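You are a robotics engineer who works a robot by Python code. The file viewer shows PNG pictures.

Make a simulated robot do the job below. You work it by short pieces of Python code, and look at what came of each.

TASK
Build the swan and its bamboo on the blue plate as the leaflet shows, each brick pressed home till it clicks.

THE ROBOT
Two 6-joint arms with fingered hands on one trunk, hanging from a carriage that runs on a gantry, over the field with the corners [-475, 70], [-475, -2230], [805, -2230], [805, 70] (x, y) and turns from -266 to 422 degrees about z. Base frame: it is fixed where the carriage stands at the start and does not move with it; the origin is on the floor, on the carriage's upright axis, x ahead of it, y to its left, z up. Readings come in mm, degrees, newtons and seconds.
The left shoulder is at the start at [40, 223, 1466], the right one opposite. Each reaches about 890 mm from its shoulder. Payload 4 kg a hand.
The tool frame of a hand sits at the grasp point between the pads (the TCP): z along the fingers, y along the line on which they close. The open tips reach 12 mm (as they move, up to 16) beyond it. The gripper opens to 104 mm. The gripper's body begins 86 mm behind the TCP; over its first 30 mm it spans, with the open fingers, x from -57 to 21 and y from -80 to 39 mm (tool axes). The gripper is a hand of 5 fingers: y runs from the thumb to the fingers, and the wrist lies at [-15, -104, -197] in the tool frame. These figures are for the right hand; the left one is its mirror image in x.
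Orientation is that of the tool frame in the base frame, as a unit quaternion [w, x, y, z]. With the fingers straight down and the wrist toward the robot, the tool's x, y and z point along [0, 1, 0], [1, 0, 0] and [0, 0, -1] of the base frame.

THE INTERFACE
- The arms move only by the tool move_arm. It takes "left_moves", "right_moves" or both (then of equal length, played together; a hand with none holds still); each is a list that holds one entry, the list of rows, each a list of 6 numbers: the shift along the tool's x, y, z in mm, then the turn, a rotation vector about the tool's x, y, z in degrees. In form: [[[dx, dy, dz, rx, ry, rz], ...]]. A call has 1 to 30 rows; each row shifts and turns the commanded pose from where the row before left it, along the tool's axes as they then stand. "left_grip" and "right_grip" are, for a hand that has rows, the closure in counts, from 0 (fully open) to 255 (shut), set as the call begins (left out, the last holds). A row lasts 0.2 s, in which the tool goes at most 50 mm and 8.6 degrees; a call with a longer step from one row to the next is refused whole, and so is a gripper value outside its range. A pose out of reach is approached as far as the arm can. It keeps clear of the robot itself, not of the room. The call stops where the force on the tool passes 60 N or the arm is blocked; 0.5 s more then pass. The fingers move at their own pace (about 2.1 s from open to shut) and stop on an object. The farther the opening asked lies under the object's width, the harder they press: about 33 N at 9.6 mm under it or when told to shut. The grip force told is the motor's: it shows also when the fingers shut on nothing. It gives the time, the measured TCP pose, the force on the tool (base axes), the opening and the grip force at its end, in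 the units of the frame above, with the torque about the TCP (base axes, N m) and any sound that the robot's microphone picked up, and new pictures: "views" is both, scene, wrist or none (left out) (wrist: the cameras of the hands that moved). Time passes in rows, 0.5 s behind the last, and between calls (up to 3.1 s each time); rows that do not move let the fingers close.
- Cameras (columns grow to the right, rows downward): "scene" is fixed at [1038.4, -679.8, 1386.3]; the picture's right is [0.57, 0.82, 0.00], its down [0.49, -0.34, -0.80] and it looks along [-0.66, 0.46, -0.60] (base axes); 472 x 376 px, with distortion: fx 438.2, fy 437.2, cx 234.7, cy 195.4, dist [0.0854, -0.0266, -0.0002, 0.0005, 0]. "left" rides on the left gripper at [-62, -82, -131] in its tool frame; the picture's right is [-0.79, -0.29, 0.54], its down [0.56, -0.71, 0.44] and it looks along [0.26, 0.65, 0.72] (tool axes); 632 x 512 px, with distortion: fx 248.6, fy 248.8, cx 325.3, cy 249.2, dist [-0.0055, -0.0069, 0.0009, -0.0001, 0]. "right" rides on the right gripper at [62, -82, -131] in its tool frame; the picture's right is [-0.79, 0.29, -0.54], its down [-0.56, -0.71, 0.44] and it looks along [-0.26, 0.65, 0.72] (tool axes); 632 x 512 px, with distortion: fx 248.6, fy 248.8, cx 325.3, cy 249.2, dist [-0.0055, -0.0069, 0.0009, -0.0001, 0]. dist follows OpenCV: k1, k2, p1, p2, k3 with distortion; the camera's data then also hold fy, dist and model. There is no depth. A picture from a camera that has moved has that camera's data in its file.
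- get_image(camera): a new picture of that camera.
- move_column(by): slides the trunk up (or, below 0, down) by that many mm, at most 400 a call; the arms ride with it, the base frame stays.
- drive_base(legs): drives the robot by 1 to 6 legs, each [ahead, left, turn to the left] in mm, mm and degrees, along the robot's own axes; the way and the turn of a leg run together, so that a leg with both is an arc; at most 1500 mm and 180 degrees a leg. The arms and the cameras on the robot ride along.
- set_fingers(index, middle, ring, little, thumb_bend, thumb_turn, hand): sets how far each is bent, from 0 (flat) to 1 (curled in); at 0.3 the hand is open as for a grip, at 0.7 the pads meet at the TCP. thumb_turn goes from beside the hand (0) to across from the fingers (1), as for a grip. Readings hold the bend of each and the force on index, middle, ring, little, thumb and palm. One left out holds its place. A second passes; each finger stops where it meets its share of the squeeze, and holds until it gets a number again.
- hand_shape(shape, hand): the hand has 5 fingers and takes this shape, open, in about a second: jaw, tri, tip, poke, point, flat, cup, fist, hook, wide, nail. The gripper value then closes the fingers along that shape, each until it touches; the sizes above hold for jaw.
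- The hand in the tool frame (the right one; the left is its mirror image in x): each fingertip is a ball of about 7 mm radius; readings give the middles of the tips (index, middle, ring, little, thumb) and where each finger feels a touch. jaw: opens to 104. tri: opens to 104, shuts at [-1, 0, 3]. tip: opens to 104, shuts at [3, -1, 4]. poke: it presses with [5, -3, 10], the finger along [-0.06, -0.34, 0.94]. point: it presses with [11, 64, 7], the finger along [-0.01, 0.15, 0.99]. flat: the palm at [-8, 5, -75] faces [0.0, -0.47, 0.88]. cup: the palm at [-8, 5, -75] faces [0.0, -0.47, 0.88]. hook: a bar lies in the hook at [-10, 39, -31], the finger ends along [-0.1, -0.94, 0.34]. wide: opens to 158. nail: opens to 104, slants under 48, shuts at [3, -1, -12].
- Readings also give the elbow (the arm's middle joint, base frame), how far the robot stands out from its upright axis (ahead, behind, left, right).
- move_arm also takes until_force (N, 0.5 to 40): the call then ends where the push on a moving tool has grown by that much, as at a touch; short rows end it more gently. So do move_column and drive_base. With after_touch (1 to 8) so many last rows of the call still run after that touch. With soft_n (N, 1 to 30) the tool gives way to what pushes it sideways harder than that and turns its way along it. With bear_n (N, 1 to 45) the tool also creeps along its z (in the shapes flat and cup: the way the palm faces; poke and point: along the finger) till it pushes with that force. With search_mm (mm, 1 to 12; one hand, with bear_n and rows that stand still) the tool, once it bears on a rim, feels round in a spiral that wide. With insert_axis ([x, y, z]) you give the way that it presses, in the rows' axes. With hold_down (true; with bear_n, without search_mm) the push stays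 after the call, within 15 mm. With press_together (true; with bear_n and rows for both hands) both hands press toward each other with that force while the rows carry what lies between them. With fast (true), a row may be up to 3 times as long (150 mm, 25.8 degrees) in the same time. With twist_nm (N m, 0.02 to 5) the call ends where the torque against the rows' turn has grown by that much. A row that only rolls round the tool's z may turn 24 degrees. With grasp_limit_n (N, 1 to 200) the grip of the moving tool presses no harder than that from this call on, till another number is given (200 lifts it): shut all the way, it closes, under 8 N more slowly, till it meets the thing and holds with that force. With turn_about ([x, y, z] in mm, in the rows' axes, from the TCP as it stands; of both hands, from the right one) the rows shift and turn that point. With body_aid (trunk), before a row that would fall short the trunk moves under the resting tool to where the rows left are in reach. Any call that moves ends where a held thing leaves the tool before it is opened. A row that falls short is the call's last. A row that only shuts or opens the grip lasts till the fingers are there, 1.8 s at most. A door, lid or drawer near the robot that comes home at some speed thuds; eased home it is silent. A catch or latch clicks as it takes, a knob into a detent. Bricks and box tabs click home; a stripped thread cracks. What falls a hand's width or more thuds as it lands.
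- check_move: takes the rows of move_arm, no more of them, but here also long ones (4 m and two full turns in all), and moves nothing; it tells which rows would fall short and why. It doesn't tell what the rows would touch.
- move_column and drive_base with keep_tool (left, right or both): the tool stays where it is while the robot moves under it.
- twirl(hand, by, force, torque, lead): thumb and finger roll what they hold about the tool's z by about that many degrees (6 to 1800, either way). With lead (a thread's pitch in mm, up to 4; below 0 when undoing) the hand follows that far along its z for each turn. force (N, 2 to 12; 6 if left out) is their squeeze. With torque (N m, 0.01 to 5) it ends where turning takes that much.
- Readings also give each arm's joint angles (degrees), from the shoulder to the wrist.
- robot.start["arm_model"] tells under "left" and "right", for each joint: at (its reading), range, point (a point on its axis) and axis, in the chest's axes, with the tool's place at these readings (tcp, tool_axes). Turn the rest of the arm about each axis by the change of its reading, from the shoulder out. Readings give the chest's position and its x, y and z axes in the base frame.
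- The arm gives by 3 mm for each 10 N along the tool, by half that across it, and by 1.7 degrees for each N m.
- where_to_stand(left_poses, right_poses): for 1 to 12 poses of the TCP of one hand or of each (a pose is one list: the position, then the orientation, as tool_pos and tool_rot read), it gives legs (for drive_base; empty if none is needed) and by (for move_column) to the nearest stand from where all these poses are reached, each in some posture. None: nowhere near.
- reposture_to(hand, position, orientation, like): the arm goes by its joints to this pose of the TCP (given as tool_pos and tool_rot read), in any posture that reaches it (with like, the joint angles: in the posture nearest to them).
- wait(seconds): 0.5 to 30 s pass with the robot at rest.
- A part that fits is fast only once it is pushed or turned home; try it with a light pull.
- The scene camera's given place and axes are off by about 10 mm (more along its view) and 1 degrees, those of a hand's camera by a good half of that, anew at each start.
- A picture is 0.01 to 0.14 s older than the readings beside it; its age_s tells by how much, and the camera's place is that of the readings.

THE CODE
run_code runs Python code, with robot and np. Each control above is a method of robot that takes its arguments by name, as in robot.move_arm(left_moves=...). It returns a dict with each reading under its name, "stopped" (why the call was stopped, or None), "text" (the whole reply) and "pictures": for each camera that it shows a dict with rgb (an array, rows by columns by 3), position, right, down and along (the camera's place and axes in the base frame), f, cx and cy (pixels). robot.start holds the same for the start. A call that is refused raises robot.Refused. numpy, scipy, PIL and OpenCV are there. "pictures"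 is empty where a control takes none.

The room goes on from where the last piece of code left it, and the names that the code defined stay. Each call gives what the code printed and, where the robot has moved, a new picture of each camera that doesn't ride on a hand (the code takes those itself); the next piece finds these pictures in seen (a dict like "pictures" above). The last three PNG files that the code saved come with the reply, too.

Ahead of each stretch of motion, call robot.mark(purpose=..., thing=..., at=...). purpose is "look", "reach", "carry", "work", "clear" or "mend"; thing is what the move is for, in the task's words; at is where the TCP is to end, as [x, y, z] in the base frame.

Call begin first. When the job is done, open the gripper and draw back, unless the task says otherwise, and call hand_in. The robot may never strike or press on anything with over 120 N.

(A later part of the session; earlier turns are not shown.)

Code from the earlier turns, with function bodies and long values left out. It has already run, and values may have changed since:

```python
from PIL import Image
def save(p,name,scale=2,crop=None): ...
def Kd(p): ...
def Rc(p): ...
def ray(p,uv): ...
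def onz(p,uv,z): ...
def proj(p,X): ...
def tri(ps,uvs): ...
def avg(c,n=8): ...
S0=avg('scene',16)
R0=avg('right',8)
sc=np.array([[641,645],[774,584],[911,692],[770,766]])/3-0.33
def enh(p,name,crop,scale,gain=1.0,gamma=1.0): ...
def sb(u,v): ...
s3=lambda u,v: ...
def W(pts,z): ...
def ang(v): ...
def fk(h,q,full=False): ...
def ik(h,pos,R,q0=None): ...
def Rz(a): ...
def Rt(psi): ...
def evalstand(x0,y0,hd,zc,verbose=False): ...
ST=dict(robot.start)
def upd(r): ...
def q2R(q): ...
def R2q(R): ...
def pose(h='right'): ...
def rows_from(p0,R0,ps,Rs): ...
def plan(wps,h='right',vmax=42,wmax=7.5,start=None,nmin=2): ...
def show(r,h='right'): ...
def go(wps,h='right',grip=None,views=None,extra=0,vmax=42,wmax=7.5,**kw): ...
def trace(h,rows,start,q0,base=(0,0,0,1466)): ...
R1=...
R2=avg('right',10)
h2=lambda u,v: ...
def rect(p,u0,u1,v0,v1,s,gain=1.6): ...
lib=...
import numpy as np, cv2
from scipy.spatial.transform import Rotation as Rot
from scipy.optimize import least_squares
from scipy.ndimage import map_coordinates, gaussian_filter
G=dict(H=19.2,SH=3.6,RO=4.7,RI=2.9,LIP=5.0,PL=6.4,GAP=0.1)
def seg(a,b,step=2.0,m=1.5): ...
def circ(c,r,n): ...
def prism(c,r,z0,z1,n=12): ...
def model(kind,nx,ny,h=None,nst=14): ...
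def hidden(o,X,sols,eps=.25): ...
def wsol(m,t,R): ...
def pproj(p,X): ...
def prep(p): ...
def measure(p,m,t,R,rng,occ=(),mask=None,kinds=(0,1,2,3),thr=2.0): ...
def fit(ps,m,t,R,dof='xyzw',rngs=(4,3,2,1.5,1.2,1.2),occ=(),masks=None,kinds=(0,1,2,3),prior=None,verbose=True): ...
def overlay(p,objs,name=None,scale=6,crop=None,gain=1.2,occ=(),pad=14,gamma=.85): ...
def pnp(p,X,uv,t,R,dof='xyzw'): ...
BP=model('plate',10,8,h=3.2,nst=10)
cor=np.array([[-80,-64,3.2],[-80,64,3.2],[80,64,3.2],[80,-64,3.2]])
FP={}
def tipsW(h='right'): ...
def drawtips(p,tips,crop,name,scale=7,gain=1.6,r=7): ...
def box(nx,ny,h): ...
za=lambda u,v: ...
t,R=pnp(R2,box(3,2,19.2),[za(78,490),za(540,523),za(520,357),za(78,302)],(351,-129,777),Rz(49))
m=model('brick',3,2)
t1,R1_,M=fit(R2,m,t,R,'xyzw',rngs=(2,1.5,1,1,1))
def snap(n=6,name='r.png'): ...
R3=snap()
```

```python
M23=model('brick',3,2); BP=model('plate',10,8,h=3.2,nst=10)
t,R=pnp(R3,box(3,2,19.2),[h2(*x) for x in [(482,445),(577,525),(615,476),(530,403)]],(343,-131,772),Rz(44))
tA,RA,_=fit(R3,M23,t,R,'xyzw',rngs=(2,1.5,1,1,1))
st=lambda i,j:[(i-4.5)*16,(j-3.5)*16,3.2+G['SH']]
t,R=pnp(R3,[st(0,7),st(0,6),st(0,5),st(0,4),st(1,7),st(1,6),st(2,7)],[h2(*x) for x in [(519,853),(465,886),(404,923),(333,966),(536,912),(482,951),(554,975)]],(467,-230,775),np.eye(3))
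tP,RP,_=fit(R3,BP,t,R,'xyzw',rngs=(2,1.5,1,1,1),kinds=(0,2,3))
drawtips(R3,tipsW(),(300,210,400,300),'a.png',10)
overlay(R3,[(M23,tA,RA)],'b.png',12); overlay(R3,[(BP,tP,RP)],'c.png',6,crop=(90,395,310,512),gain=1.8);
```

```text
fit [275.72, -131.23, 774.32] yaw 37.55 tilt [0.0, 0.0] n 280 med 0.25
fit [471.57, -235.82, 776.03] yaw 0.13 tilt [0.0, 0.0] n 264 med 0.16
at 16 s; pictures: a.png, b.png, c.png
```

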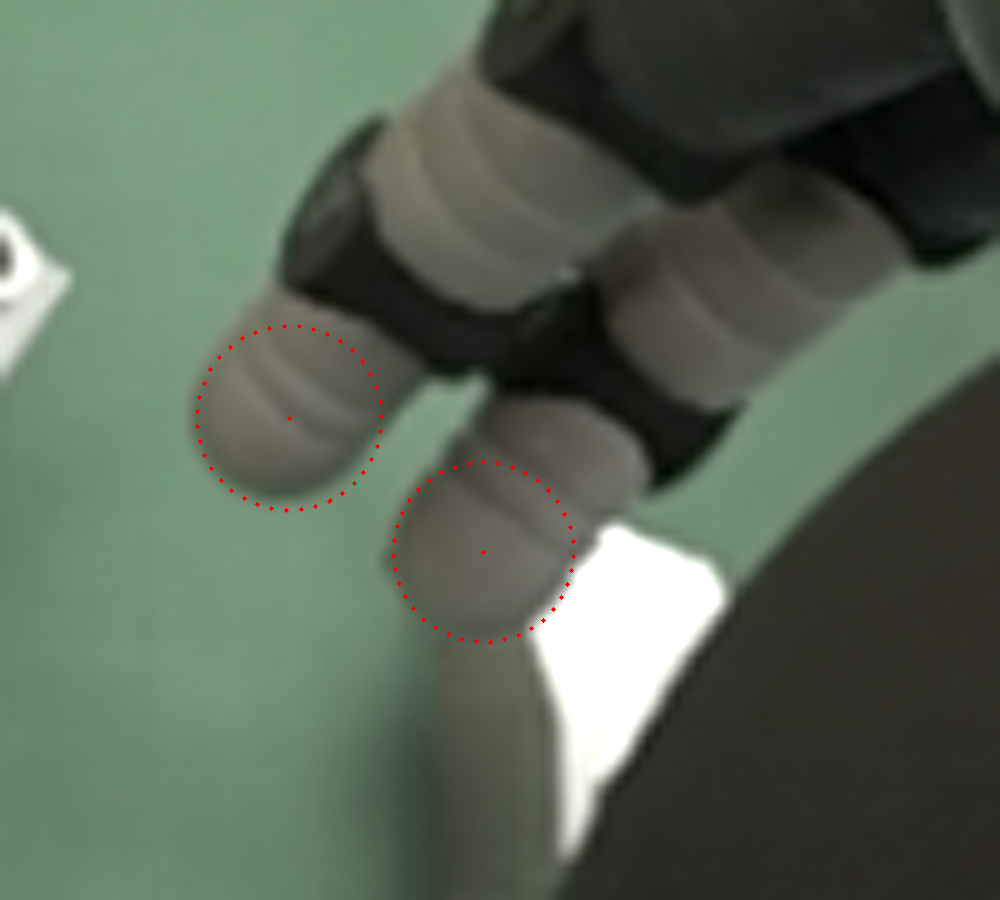

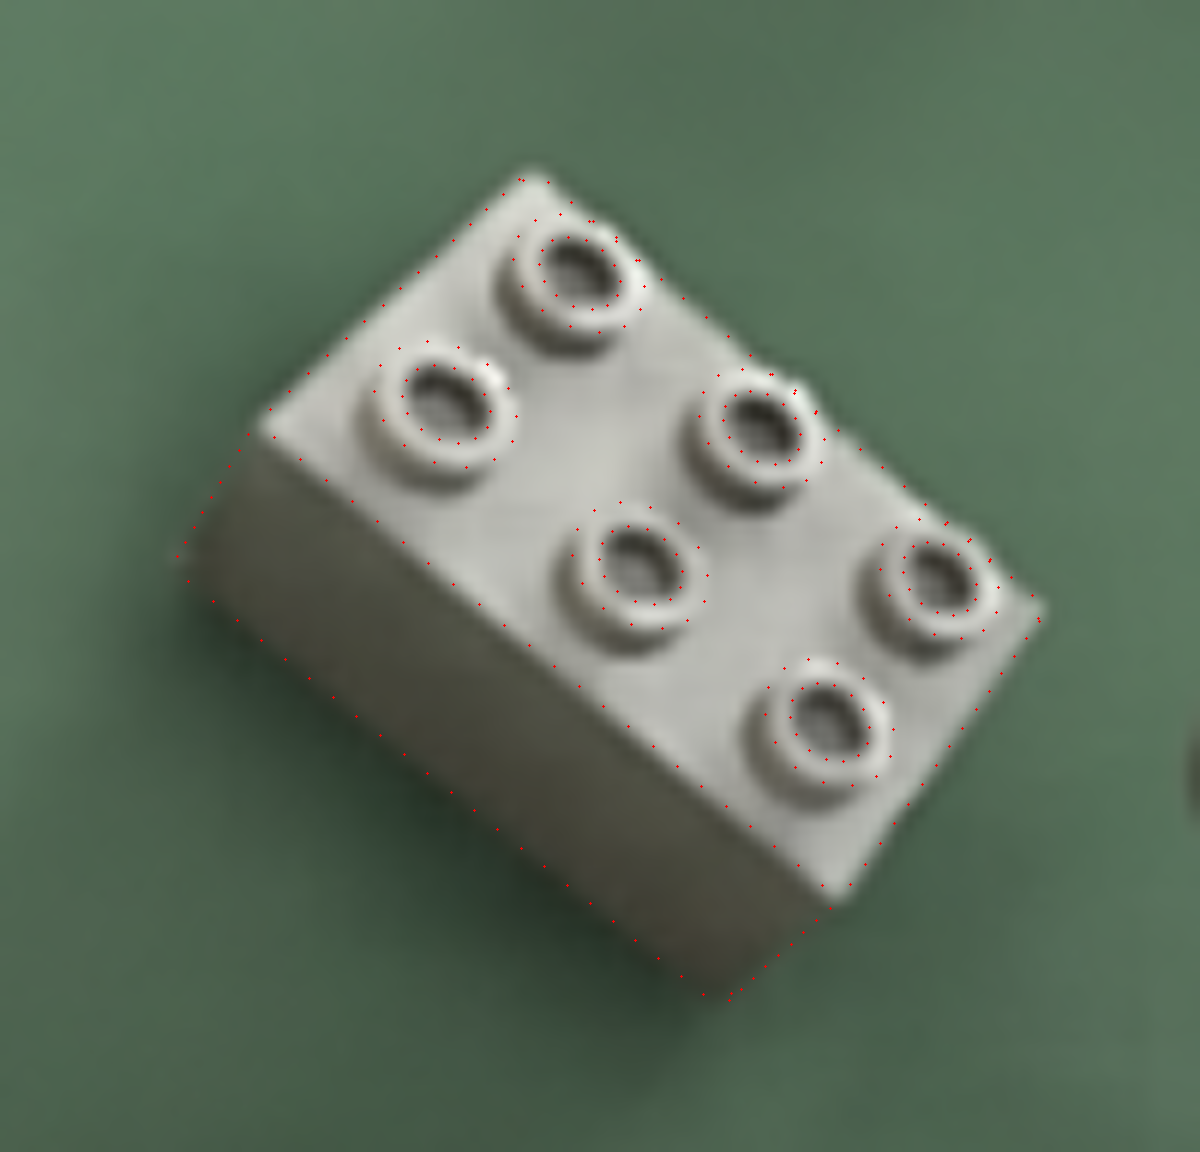

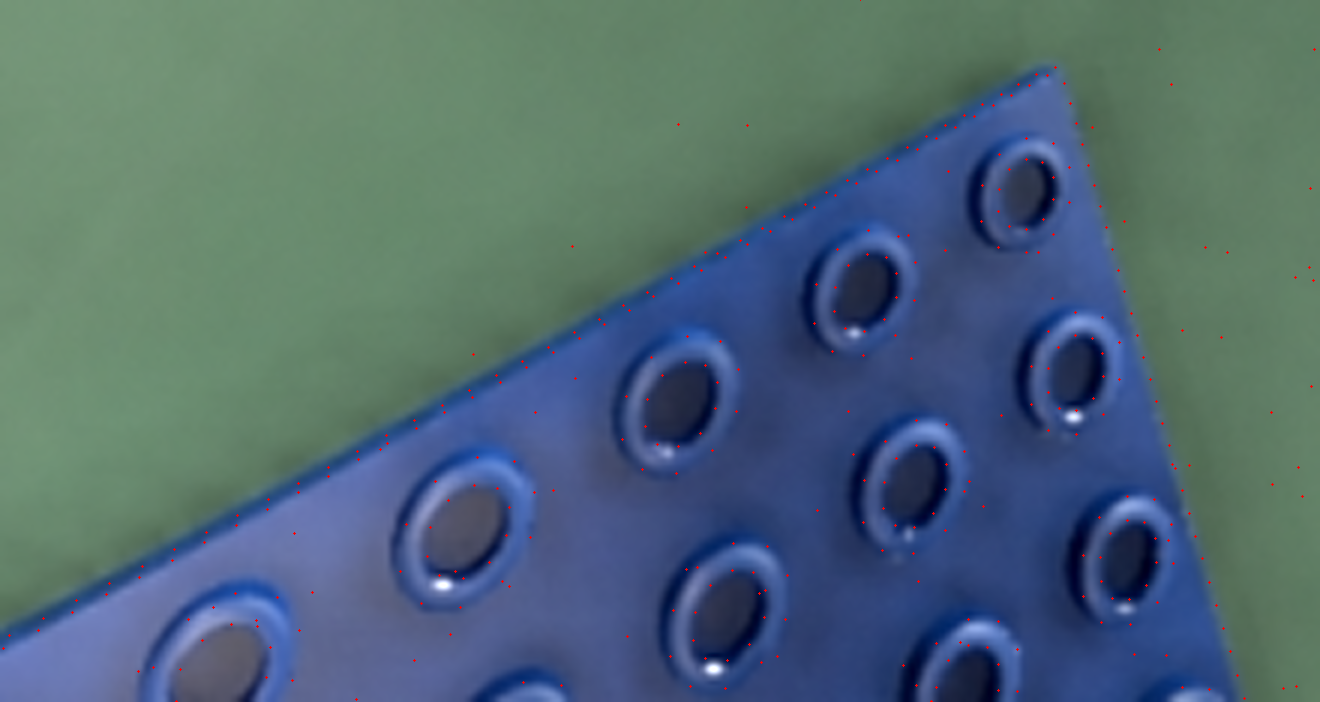

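```python
def pproj(p,X):
    Xc=(np.asarray(X,float).reshape(-1,3)-p['position'])@(p['Rm'] if 'Rm' in p else Rc(p)); z=np.maximum(Xc[:,2],1e-3); x=Xc[:,0]/z; y=Xc[:,1]/z
    k1,k2,p1,p2,k3=p['dist']; r2=np.minimum(x*x+y*y,3.6); f=1+k1*r2+k2*r2*r2
    return np.c_[p['f']*(x*f+2*p1*x*y+p2*(r2+2*x*x))+p['cx'],p['fy']*(y*f+p1*(r2+2*y*y)+2*p2*x*y)+p['cy']]
tP,RP,MP3=fit(R3,BP,t,R,'xyzw',rngs=(2,1.5,1,1,1),kinds=(0,2,3))
S2=avg('scene',8)
d=np.abs(S2['f32']/S2['f32'][250:300,380:420].mean()*S0['f32'][250:300,380:420].mean()-S0['f32']).mean(2)
Image.fromarray(cv2.resize(np.hstack([S2['rgb'][120:355,150:380],np.repeat(np.clip(d*4,0,255).astype(np.uint8)[120:355,150:380,None],3,2)]),None,fx=3,fy=3)).save('a.png')
# nominal mount (tool frame)
p_,R_=R3['tcp']; CT=R_.T@(R3['position']-p_); CR=R_.T@Rc(R3); print(CT,np.round(CR,3).tolist())
for p in (R0,R1,R2,R3): p['pos0']=np.array(p['position']); p['R0']=Rc(p)
def camset(p,cal,dv=None):
    R=p['R0']@Rot.from_rotvec(cal[3:6],degrees=True).as_matrix(); pos=p['pos0']+p['R0']@CR.T@cal[:3]
    if dv is not None:
        tc=p['pos0']-p['R0']@CR.T@CT; Q=Rot.from_rotvec(dv[3:],degrees=True).as_matrix(); R=Q@R; pos=tc+Q@(pos-tc)+dv[:3]
    p['position']=pos; p['Rm']=R; p['right'],p['down'],p['along']=R.T
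    return p
VIEWS=[(R0,FP['R0'][2][0],3.),(R1,FP['R1'][2][0],1.),(R2,FP['R2'][2][0],1.),(R3,MP3[0],1.)]
TIPOBS=[([11.5,58.1,3.2],(310+24.2-.45,190+40.3-.45)),([-10.4,57.9,4.4],(310+44.2-.45,190+55.5-.45)),([9.2,37.6,4.1],(300+28.0-.45,210+41.2-.45)),([-10.1,38.1,4.3],(300+47.3-.45,210+55.3-.45)),([-.3,-59,1.9],(260+30.5-.45,345+57.5-.45))]
def bundle(views,x0=None):
    n=len(views)
    def f(x):
        cal=x[:6]; tp=x[6:9]; Rp=Rz(x[9]); r=[cal[:3]/4,cal[3:]/.5]
        for k,(p,M,s) in enumerate(views):
            dv=x[10+6*k:16+6*k]; q=camset(dict(p),cal,dv)
            e=((pproj(q,BP['P'][M['i']]@Rp.T+tp)-M['uv'])*M['n']).sum(1)*M['w']
            r+=[np.tanh(e/.6)*.6/.3*np.sqrt(40/len(e)),dv[:3]/(.7*s),dv[3:]/(.15*s**.5)]
        q=camset(dict(R3,pos0=CT,R0=CR),cal)
        for X,uv in TIPOBS: r.append((pproj(q,X)[0]-uv)/2.0)
        return np.concatenate(r)
    s=least_squares(f,np.r_[np.zeros(6),468,-230,775,0,np.zeros(6*n)] if x0 is None else x0)
    C=np.linalg.inv(s.jac.T@s.jac); print('cal',np.round(s.x[:6],2).tolist(),'+-',np.round(np.sqrt(np.diag(C))[:10],2).tolist(),'\nplate',np.round(s.x[6:10],2).tolist()); print(np.round(s.x[10:].reshape(-1,6),2).tolist()); print('tips',s.fun[-2*len(TIPOBS):]*2)
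    return s.x
xb=bundle(VIEWS); CAL=xb[:6]
```

```text
fit [471.44, -235.98, 776.65] yaw 0.15 tilt [0.0, 0.0] n 233 med 0.14
[  60.7  -84.1 -130.7] [[-0.788, -0.559, -0.258], [0.289, -0.706, 0.647], [-0.544, 0.436, 0.717]]
cal [-3.05, 4.07, 5.84, 0.17, 0.09, -0.46] +- [0.82, 0.86, 1.23, 0.23, 0.17, 0.18, 0.69, 0.85, 1.27, 0.22] 
plate [470.93, -229.02, 771.05, 0.56]
[[-1.83, -0.44, 0.05, -0.01, 0.11, 0.05], [0.42, 0.2, -0.15, 0.06, -0.09, 0.03], [0.19, -0.45, 0.33, -0.06, 0.05, -0.04], [-0.41, 0.29, -0.19, 0.01, 0.03, 0.05]]
tips [-0.2 -0.4 -0.   1.3  0.  -0.5  0.9 -0.4 -2.2 -1. ]
at 16 s; pictures: a.png
```

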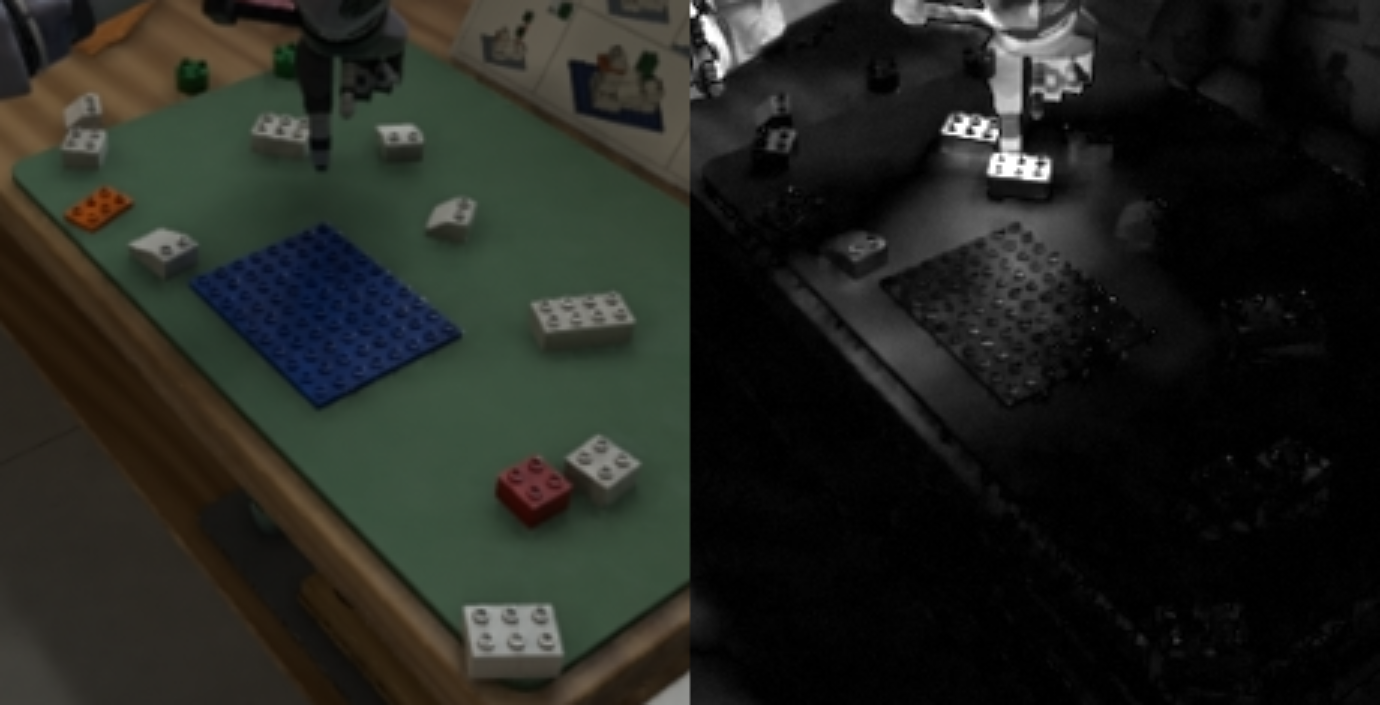

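```python
for p in (R0,R1,R2,R3): camset(p,CAL)
def snap(n=6,name='r.png'):
    p=avg('right',n); p['tcp']=pose(); p['tips']=np.array(ST['right_fingertips']); p['pos0']=np.array(p['position']); p['R0']=Rc(p); camset(p,CAL)
    if name: enh(p,name,(0,0,632,512),2,1.25)
    return p
t,R=pnp(R3,box(3,2,19.2),[h2(*x) for x in [(482,445),(577,525),(615,476),(530,403)]],(280,-131,772),Rz(40))
tA,RA,_=fit(R3,M23,t,R,'xyzw',rngs=(2,1.5,1,1,1))
psi=ang(RA[:,0])+90
robot.mark(purpose='reach',thing='first white 2x3 brick',at=[tA[0],tA[1],786.5])
r=go([((tA[0],tA[1],815),Rt(psi))],grip=120,vmax=30,extra=1)
R4=snap()
tA,RA,_=fit(R4,M23,tA,RA,'xyzw',rngs=(3,2,1.5,1,1,1),kinds=(0,2,3))
overlay(R4,[(M23,tA,RA)],'b.png',10);
```

```text
fit [274.87, -125.98, 768.63] yaw 38.09 tilt [0.0, 0.0] n 279 med 0.24
t 16.7 stopped None | pos [ 277.2 -124.9  814.2] psi 128.17 zax [0.002, 0.005, -1.0] F [0.5, -0.3, 0.2] T [-0.01, -0.02, -0.01] w 54.5 gf 0.1 ff [0.0, 0.1, 0.0, 0.0, 0.1, 0.0]
   > right joints allow a turn about the tool's z of: [0.0, -150.0]
   > stops so far: 1
fit [274.63, -123.16, 768.08] yaw 38.27 tilt [0.0, 0.0] n 240 med 0.13
at 17 s; pictures: scene, r.png, b.png
```

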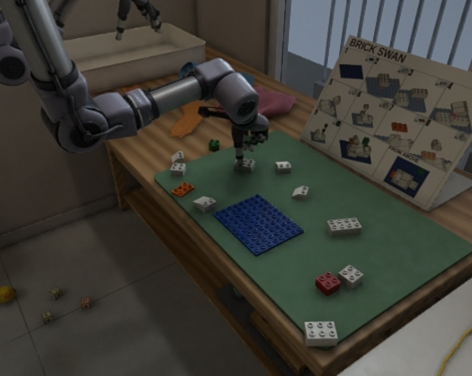

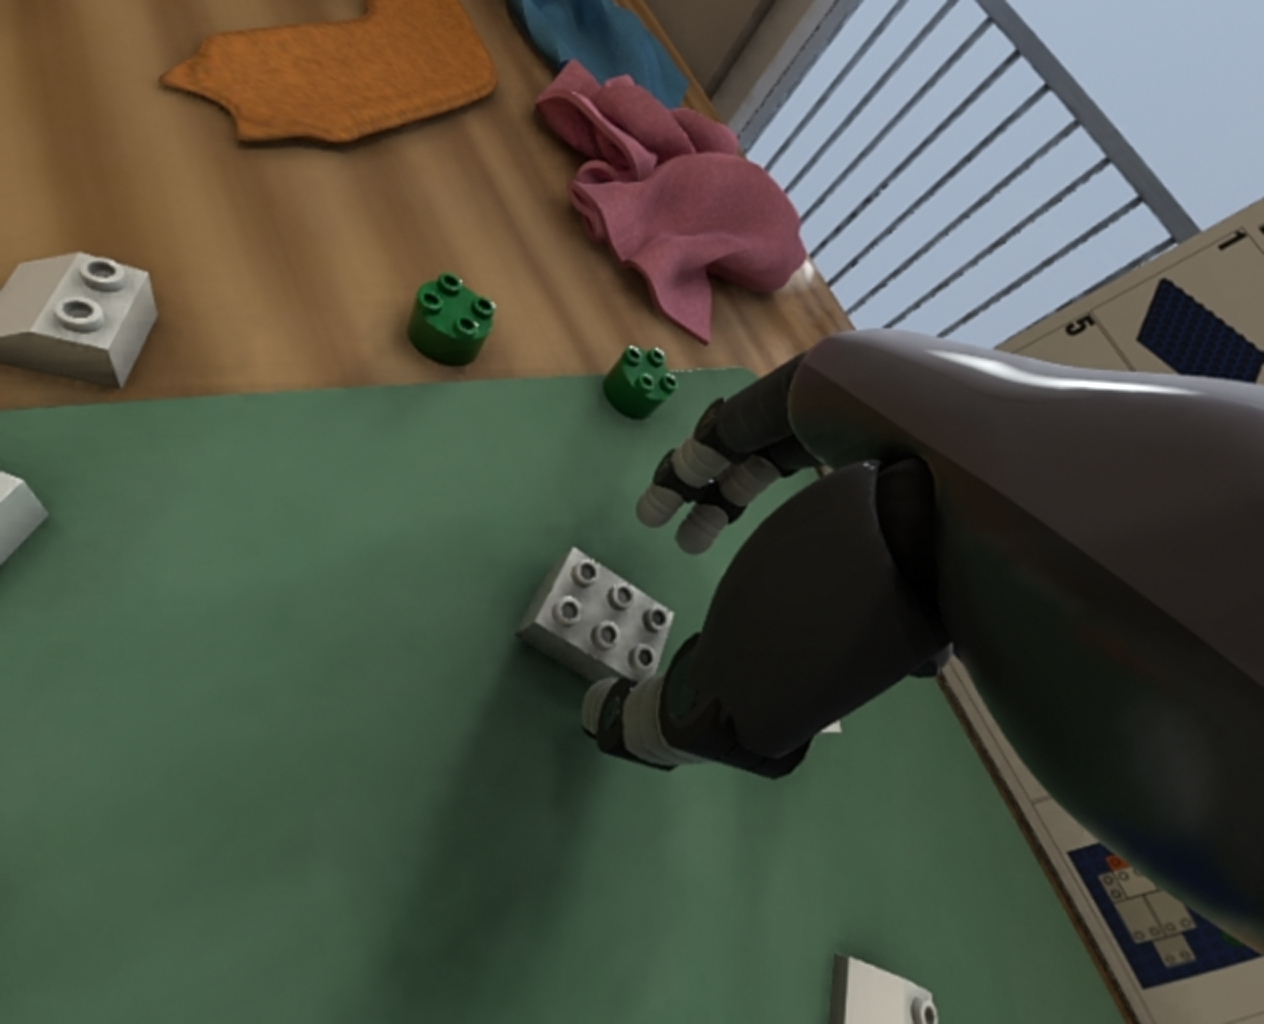

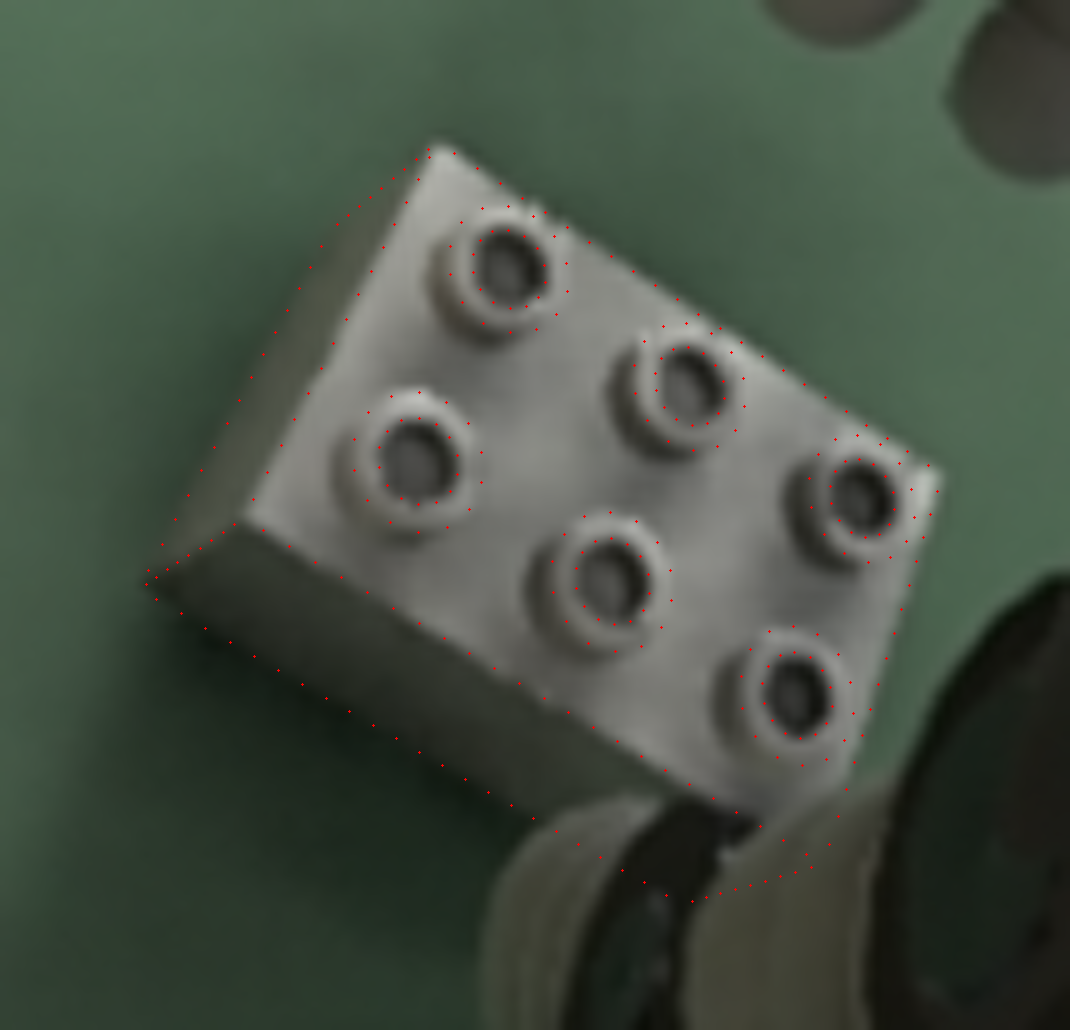

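```python
CT=np.array([61.6,-81.7,-131.0])
def sync(p):
    R=p['R0']@CR.T; pos=p['pos0']-R@CT
    ST['right_tool_pos']=pos; ST['right_tool_rot']=R2q(R); p['tcp']=(pos,R); return pos,R
xb=bundle(VIEWS); CAL=xb[:6]
for p in (R0,R1,R2,R3,R4): camset(p,CAL)
tA,RA,_=fit(R4,M23,tA,RA,'xyzw',rngs=(3,2,1.5,1,1,1),kinds=(0,2,3))
print(sync(R4)[0])
psi=ang(RA[:,0])+90
r=go([((tA[0],tA[1],tA[2]+17.5),Rt(psi))],vmax=12,views='wrist',until_force=6)
pw=r['pictures']['right']; p_,R_=pose(); print(R_.T@(pw['position']-p_),Rot.from_matrix(CR.T@R_.T@Rc(pw)).as_rotvec(degrees=True))
if not r['stopped']:
    r=upd(robot.move_arm(right_moves=[[[0]*6]],right_grip=255,views='wrist')); show(r); print(r['text'])
    pw=r['pictures']['right']; p_,R_=pose(); print(R_.T@(pw['position']-p_),Rot.from_matrix(CR.T@R_.T@Rc(pw)).as_rotvec(degrees=True))
R5=snap()
```

```text
cal [-3.65, 2.48, 6.67, 0.01, 0.26, -0.25] +- [0.82, 0.85, 1.22, 0.23, 0.17, 0.18, 0.69, 0.85, 1.27, 0.22] 
plate [472.09, -230.23, 770.24, 0.25]
[[-0.42, -0.07, -0.02, 0.01, 0.06, 0.01], [0.48, 0.16, -0.13, 0.06, -0.09, 0.03], [0.31, -0.48, 0.36, -0.07, 0.04, -0.05], [-0.75, 0.32, -0.23, 0.02, 0.04, 0.04]]
tips [-0.6 -0.5 -0.2  1.2 -0.2 -0.5  0.8 -0.4 -1.8  0.5]
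fit [276.63, -123.95, 767.37] yaw 37.98 tilt [0.0, 0.0] n 240 med 0.13
[ 277.3 -125.8  814.6]
t 18.3 stopped None | pos [ 275.2 -124.1  785.2] psi 128.28 zax [-0.002, -0.005, -1.0] F [1.1, 0.2, -0.2] T [0.01, -0.03, 0.01] w 54.5 gf 0.1 ff [0.1, 0.0, 0.0, 0.0, 0.1, 0.0]
   > right joints allow a turn about the tool's z of: [0.0, -110.0]
   > stops so far: 1
[  60.3  -83.5 -129.9] [-0.  -0.   0.1]
t 20.0 stopped None | pos [ 275.1 -124.3  785.3] psi 128.28 zax [-0.003, -0.003, -1.0] F [0.3, -0.2, -1.2] T [0.01, -0.02, -0.01] w 28.1 gf 33.4 ff [10.1, 10.2, 0.0, 0.0, 20.3, 0.0]
   > right joints allow a turn about the tool's z of: [0.0, -110.0]
   > stops so far: 1
t: 20.0
left_tool_pos: [-141.6, -186.0, 1019.4]
left_tool_rot: [-0.001, -0.004, 1.0, 0.0]
left_wrist_force: [0.1, 0.1, -1.1]
left_mean force: [-0.05, -0.11, 0.16]
left_wrist_torque: [-0.02, 0.01, -0.02]
left_width: 103.6
left_grip_force: 0.0
left_shape: jaw
left_bend: [0.3, 0.3, 0.3, 0.3, 0.3, 0.98]
left_finger forces: [0.1, 0.0, 0.0, 0.1, 0.1, 0.0]
left_fingertips: [[-11.3, 58.6, 3.1], [9.7, 59.7, 4.4], [31.4, 58.4, 0.4], [55.1, 55.1, -18.4], [0.3, -59.1, 1.5]]
left_joint angles: [-0.9, 3.4, 0.0, 134.9, 2.6, -96.9, 2.6]
left_elbow: [-103.7, -534.9, 1020.9]
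right_tool_pos: [275.1, -124.3, 785.3]
right_tool_rot: [-0.002, -0.328, 0.945, -0.001]
right_wrist_force: [0.3, -0.2, -1.2]
right_mean force: [-0.1, 0.05, 0.0]
right_wrist_torque: [0.01, -0.02, -0.01]
right_width: 28.1
right_grip_force: 33.4
right_shape: tri
right_bend: [0.6, 0.6, 0.96, 0.97, 0.59, 1.0]
right_finger forces: [10.1, 10.2, 0.0, 0.0, 20.3, 0.0]
right_fingertips: [[6.7, 20.2, 4.2], [-10.4, 20.2, 1.7], [-26.0, -7.2, -56.6], [-42.5, -10.9, -64.1], [0.0, -20.4, 1.7]]
right_touch: [[7.8, 16.6, 3.4], [-9.5, 16.8, 2.6], -, -, [-0.3, -15.6, 1.7]]
right_joint angles: [3.6, -9.7, 0.0, 87.9, 14.8, -63.2, -43.1]
right_elbow: [305.6, -508.9, 1029.4]
right joints allow a turn about the tool's z of: [0.0, -110.0]
trunk travel left (down, up): [-539.0, 261.0]
robot x, y, heading: [137.2, -599.3, 90.4]
stands out: [532.0, 94.0, 342.0, 287.0]
chest position: [139.1, -599.7, 1367.6]
chest axes: [[-0.0051, 1.0, 0.0], [-1.0, -0.0051, 0.0], [0.0, 0.0, 1.0]]
stops so far: 1
[  60.2  -83.2 -130. ] [-0.1 -0.1  0.1]
at 20 s; pictures: scene, r.png
```

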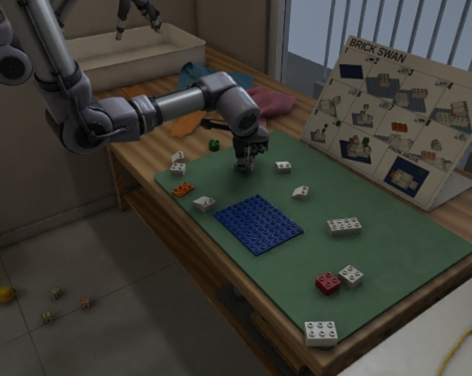

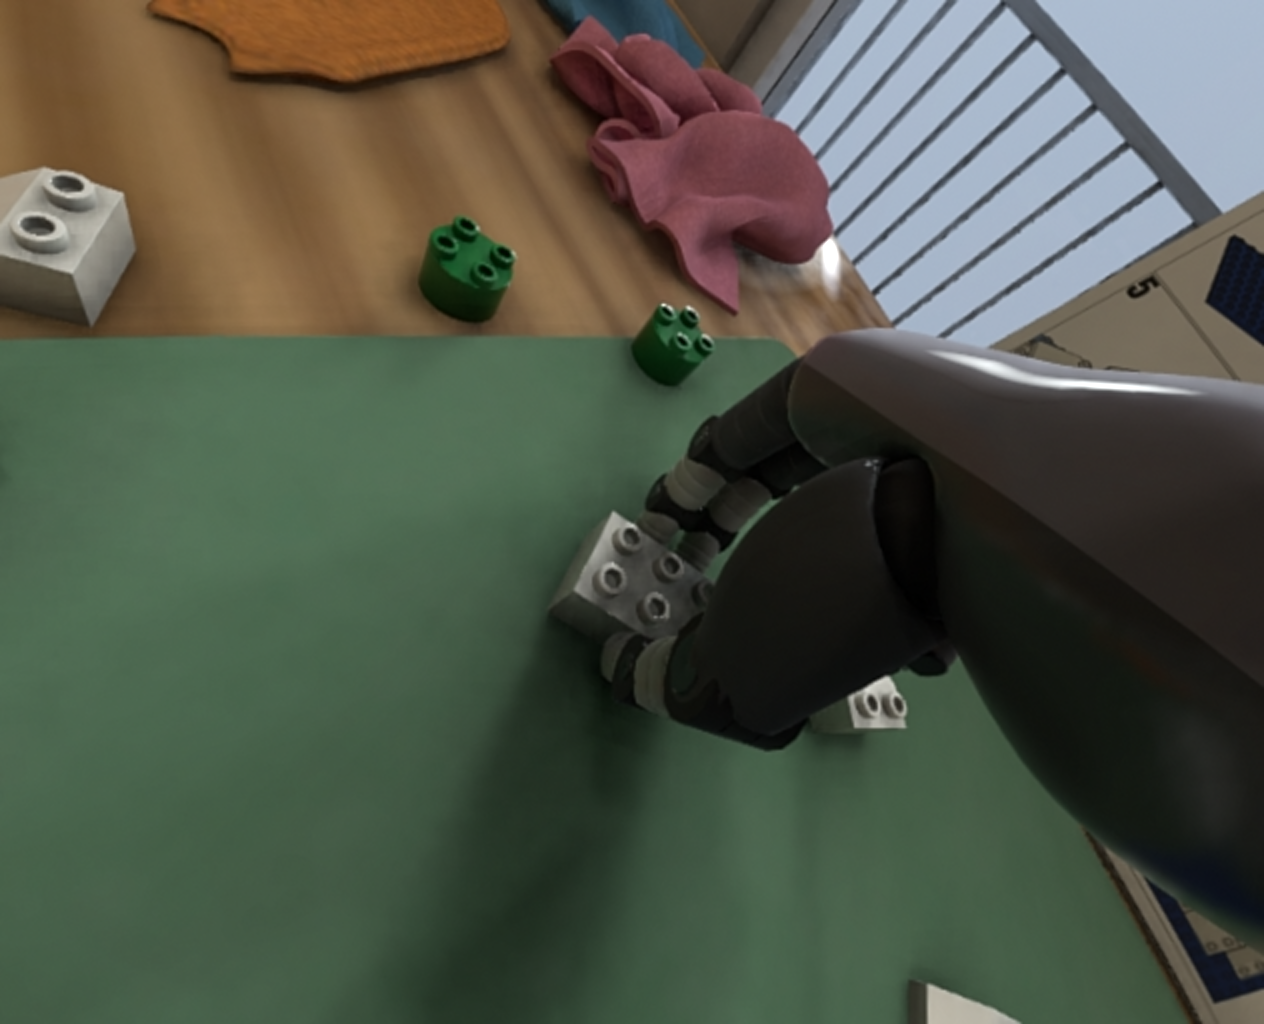

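```python
def polymask(polys,s=2):
    m=np.zeros((512,632),np.uint8)
    for P_ in polys: cv2.fillPoly(m,[(np.array(P_)/s).round().astype(np.int32)],1)
    return m>0
HAND=[(598,660),(606,632),(626,627),(650,633),(672,630),(694,610),(715,570),(745,525),(800,470),(785,380),(830,325),(1264,370),(1264,960),(950,690),(790,760),(660,730),(598,680)]
MK=polymask([HAND])
BP6=model('plate',10,8,h=6.4,nst=12)
PT=np.array([472.1,-230.2,767.0]); PR=Rz(.25)
tA,RA,_=fit(R5,M23,tA,RA,'xyzuvw',rngs=(3,2,1.5,1,1,1),kinds=(0,2,3),masks=MK)
p_,R_=sync(R5); inh=(R_.T@(tA-p_),R_.T@RA); print(inh[0])
overlay(R5,[(M23,tA,RA)],'b.png',10);
def cell(ci,cj,lev): return PT+PR@np.array([(ci-4.5)*16,(cj-3.5)*16,6.4+lev])
def tcp_for(t,R,inh): Rr=R@inh[1].T; return t-Rr@inh[0],Rr
tg=cell(3,3.5,0)
ph,Rh=tcp_for(tg+[0,0,11],PR,inh); print(ph,ang(Rh[:,1]))
robot.mark(purpose='carry',thing='first white 2x3 brick',at=list(map(float,ph-[0,0,11])))
r=go([(p_+[8,-5,32],Rt(126)),(ph+[-25,15,22],Rt(94)),(ph,Rt(ang(Rh[:,1])))],vmax=36,extra=1)
R6=snap()
```

```text
fit [276.64, -124.8, 768.53] yaw 36.90 tilt [-1.6, 1.0] n 175 med 0.15
[ 0.3  0.5 15.5]
[ 448.7 -231.3  799.9] 91.52522208195049
t 22.3 stopped None | pos [ 445.2 -230.4  801.4] psi 91.49 zax [-0.0, 0.002, -1.0] F [-0.1, 0.0, 0.2] T [-0.01, 0.02, 0.02] w 23.3 gf 32.9 ff [15.6, 15.9, 0.0, 0.0, 31.5, 0.0]
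   > right joints allow a turn about the tool's z of: [140.0, -120.0]
   > stops so far: 1
at 22 s; pictures: scene, b.png, r.png
```

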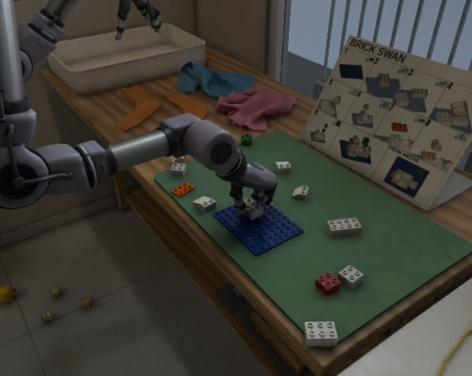

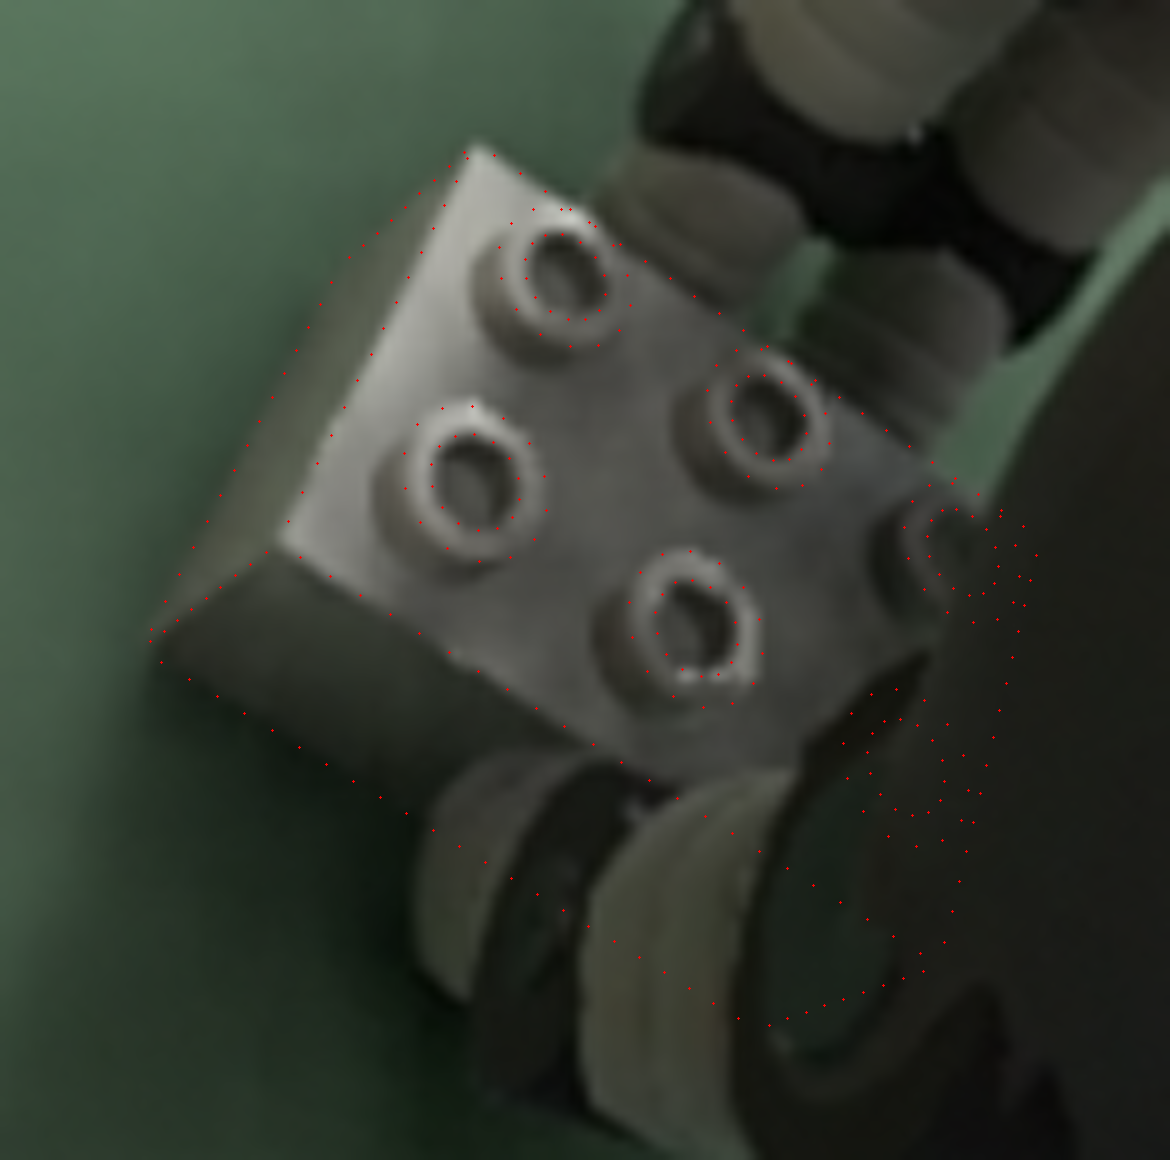

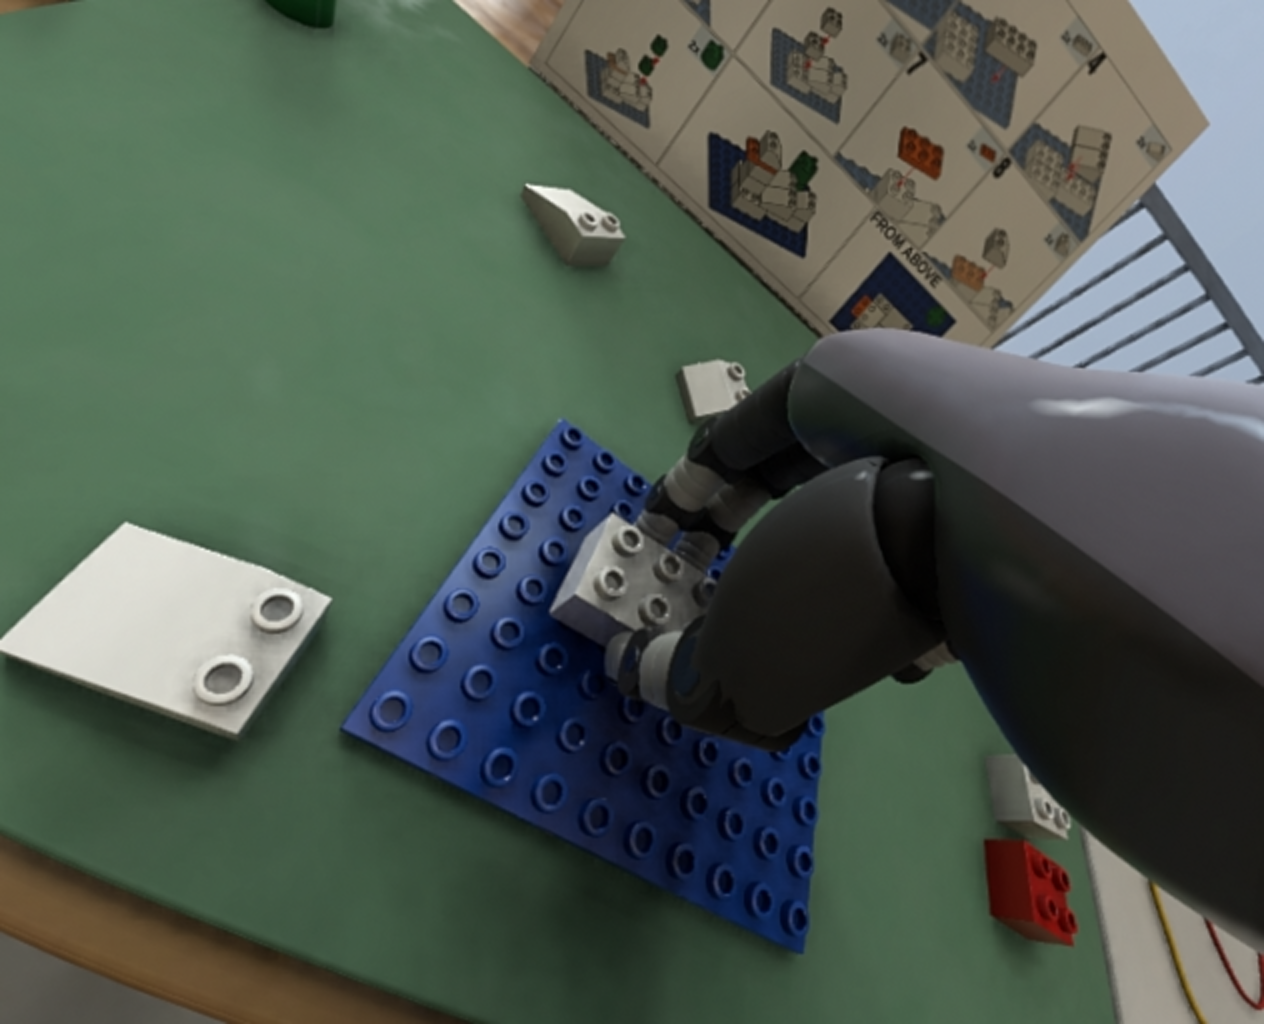

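```python
GAM=[1.0]
def prep(p):
    if p.get('gam')!=GAM[0]:
        a=p['f32'] if 'f32' in p else p['rgb'].astype(np.float32)
        p['g']=np.stack([gaussian_filter((a[...,c]/64)**GAM[0]*64,.4) for c in range(3)]); p.pop('gs',None); p['gam']=GAM[0]
    return p['g']
M23=model('brick',3,2,nst=20); BP6=model('plate',10,8,h=6.4,nst=14)
p_,R_=sync(R6)
tb0,Rb0=p_+R_@inh[0],R_@inh[1]
MKb=polymask([HAND,[(545,612),(570,560),(612,510),(640,490),(690,420),(790,350),(800,470),(700,620),(605,650)]])
for g in [.5,1,1.5,2.2]:
    GAM[0]=g; print('gamma',g)
    fit(R2,M23,(346,-128,767),Rz(44),'xyzw',rngs=(4,3,2,1.5,1,1,1),kinds=(0,2,3))
    fit(R3,M23,(276.5,-125.5,767),Rz(38),'xyzw',rngs=(3,2,1.5,1,1,1),kinds=(0,2,3))
    fit(R4,M23,(276.5,-124,767),Rz(38),'xyzw',rngs=(3,2,1.5,1,1,1),kinds=(0,2,3))
    fit(R5,M23,(276.5,-124.8,768),Rz(37),'xyzw',rngs=(2,1.5,1,1,1),kinds=(0,2,3),masks=MK)
    tb,Rb,_=fit(R6,M23,tb0,Rb0,'xyzuvw',rngs=(2,1.5,1,1,1),kinds=(0,1,2,3),masks=MK)
    tp,Rp,_=fit(R6,BP6,PT,PR,'xyzuvw',rngs=(4,3,2,1.5,1,1),kinds=(0,2,3),masks=MKb)
overlay(R6,[(M23,tb,Rb),(BP6,tp,Rp)],'a.png',7,crop=(165,200,375,420),gain=1.6);
```

```text
gamma 0.5
fit [346.89, -128.81, 766.41] yaw 44.54 tilt [0.0, 0.0] n 328 med 0.25
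fit [277.14, -126.36, 768.16] yaw 37.76 tilt [0.0, 0.0] n 318 med 0.24
fit [276.64, -123.98, 767.39] yaw 37.92 tilt [0.0, 0.0] n 296 med 0.13
fit [275.83, -123.6, 767.4] yaw 37.32 tilt [0.0, 0.0] n 227 med 0.18
fit [446.96, -230.15, 783.64] yaw 1.46 tilt [-1.3, 1.2] n 254 med 0.14
fit [473.17, -230.31, 766.8] yaw 0.15 tilt [-0.2, -0.1] n 1200 med 0.17
gamma 1
fit [346.39, -128.43, 765.85] yaw 44.69 tilt [0.0, 0.0] n 334 med 0.24
fit [276.87, -126.0, 767.73] yaw 37.71 tilt [0.0, 0.0] n 333 med 0.13
fit [276.64, -123.92, 767.39] yaw 37.93 tilt [0.0, 0.0] n 308 med 0.13
fit [275.84, -123.62, 767.47] yaw 37.26 tilt [0.0, 0.0] n 228 med 0.24
fit [447.15, -229.78, 783.23] yaw 1.44 tilt [-1.4, 1.1] n 255 med 0.13
fit [473.04, -230.32, 767.12] yaw 0.14 tilt [-0.1, -0.1] n 1216 med 0.20
gamma 1.5
fit [346.32, -128.39, 765.83] yaw 44.75 tilt [0.0, 0.0] n 334 med 0.13
fit [276.75, -125.85, 767.55] yaw 37.72 tilt [0.0, 0.0] n 334 med 0.13
fit [276.63, -123.81, 767.28] yaw 37.90 tilt [0.0, 0.0] n 317 med 0.13
fit [275.82, -123.59, 767.46] yaw 37.26 tilt [0.0, 0.0] n 228 med 0.25
fit [447.29, -229.61, 783.03] yaw 1.41 tilt [-1.6, 1.1] n 256 med 0.13
fit [473.0, -230.3, 767.19] yaw 0.13 tilt [-0.0, -0.0] n 1212 med 0.23
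gamma 2.2
fit [346.15, -128.24, 765.62] yaw 44.84 tilt [0.0, 0.0] n 335 med 0.14
fit [276.61, -125.68, 767.33] yaw 37.69 tilt [0.0, 0.0] n 334 med 0.13
fit [276.61, -123.63, 767.04] yaw 37.88 tilt [0.0, 0.0] n 318 med 0.25
fit [275.79, -123.48, 767.39] yaw 37.26 tilt [0.0, 0.0] n 224 med 0.25
fit [447.38, -229.58, 782.94] yaw 1.32 tilt [-1.7, 1.2] n 256 med 0.22
fit [473.0, -230.26, 767.22] yaw 0.12 tilt [-0.0, 0.0] n 1191 med 0.24
at 22 s; pictures: a.png
```

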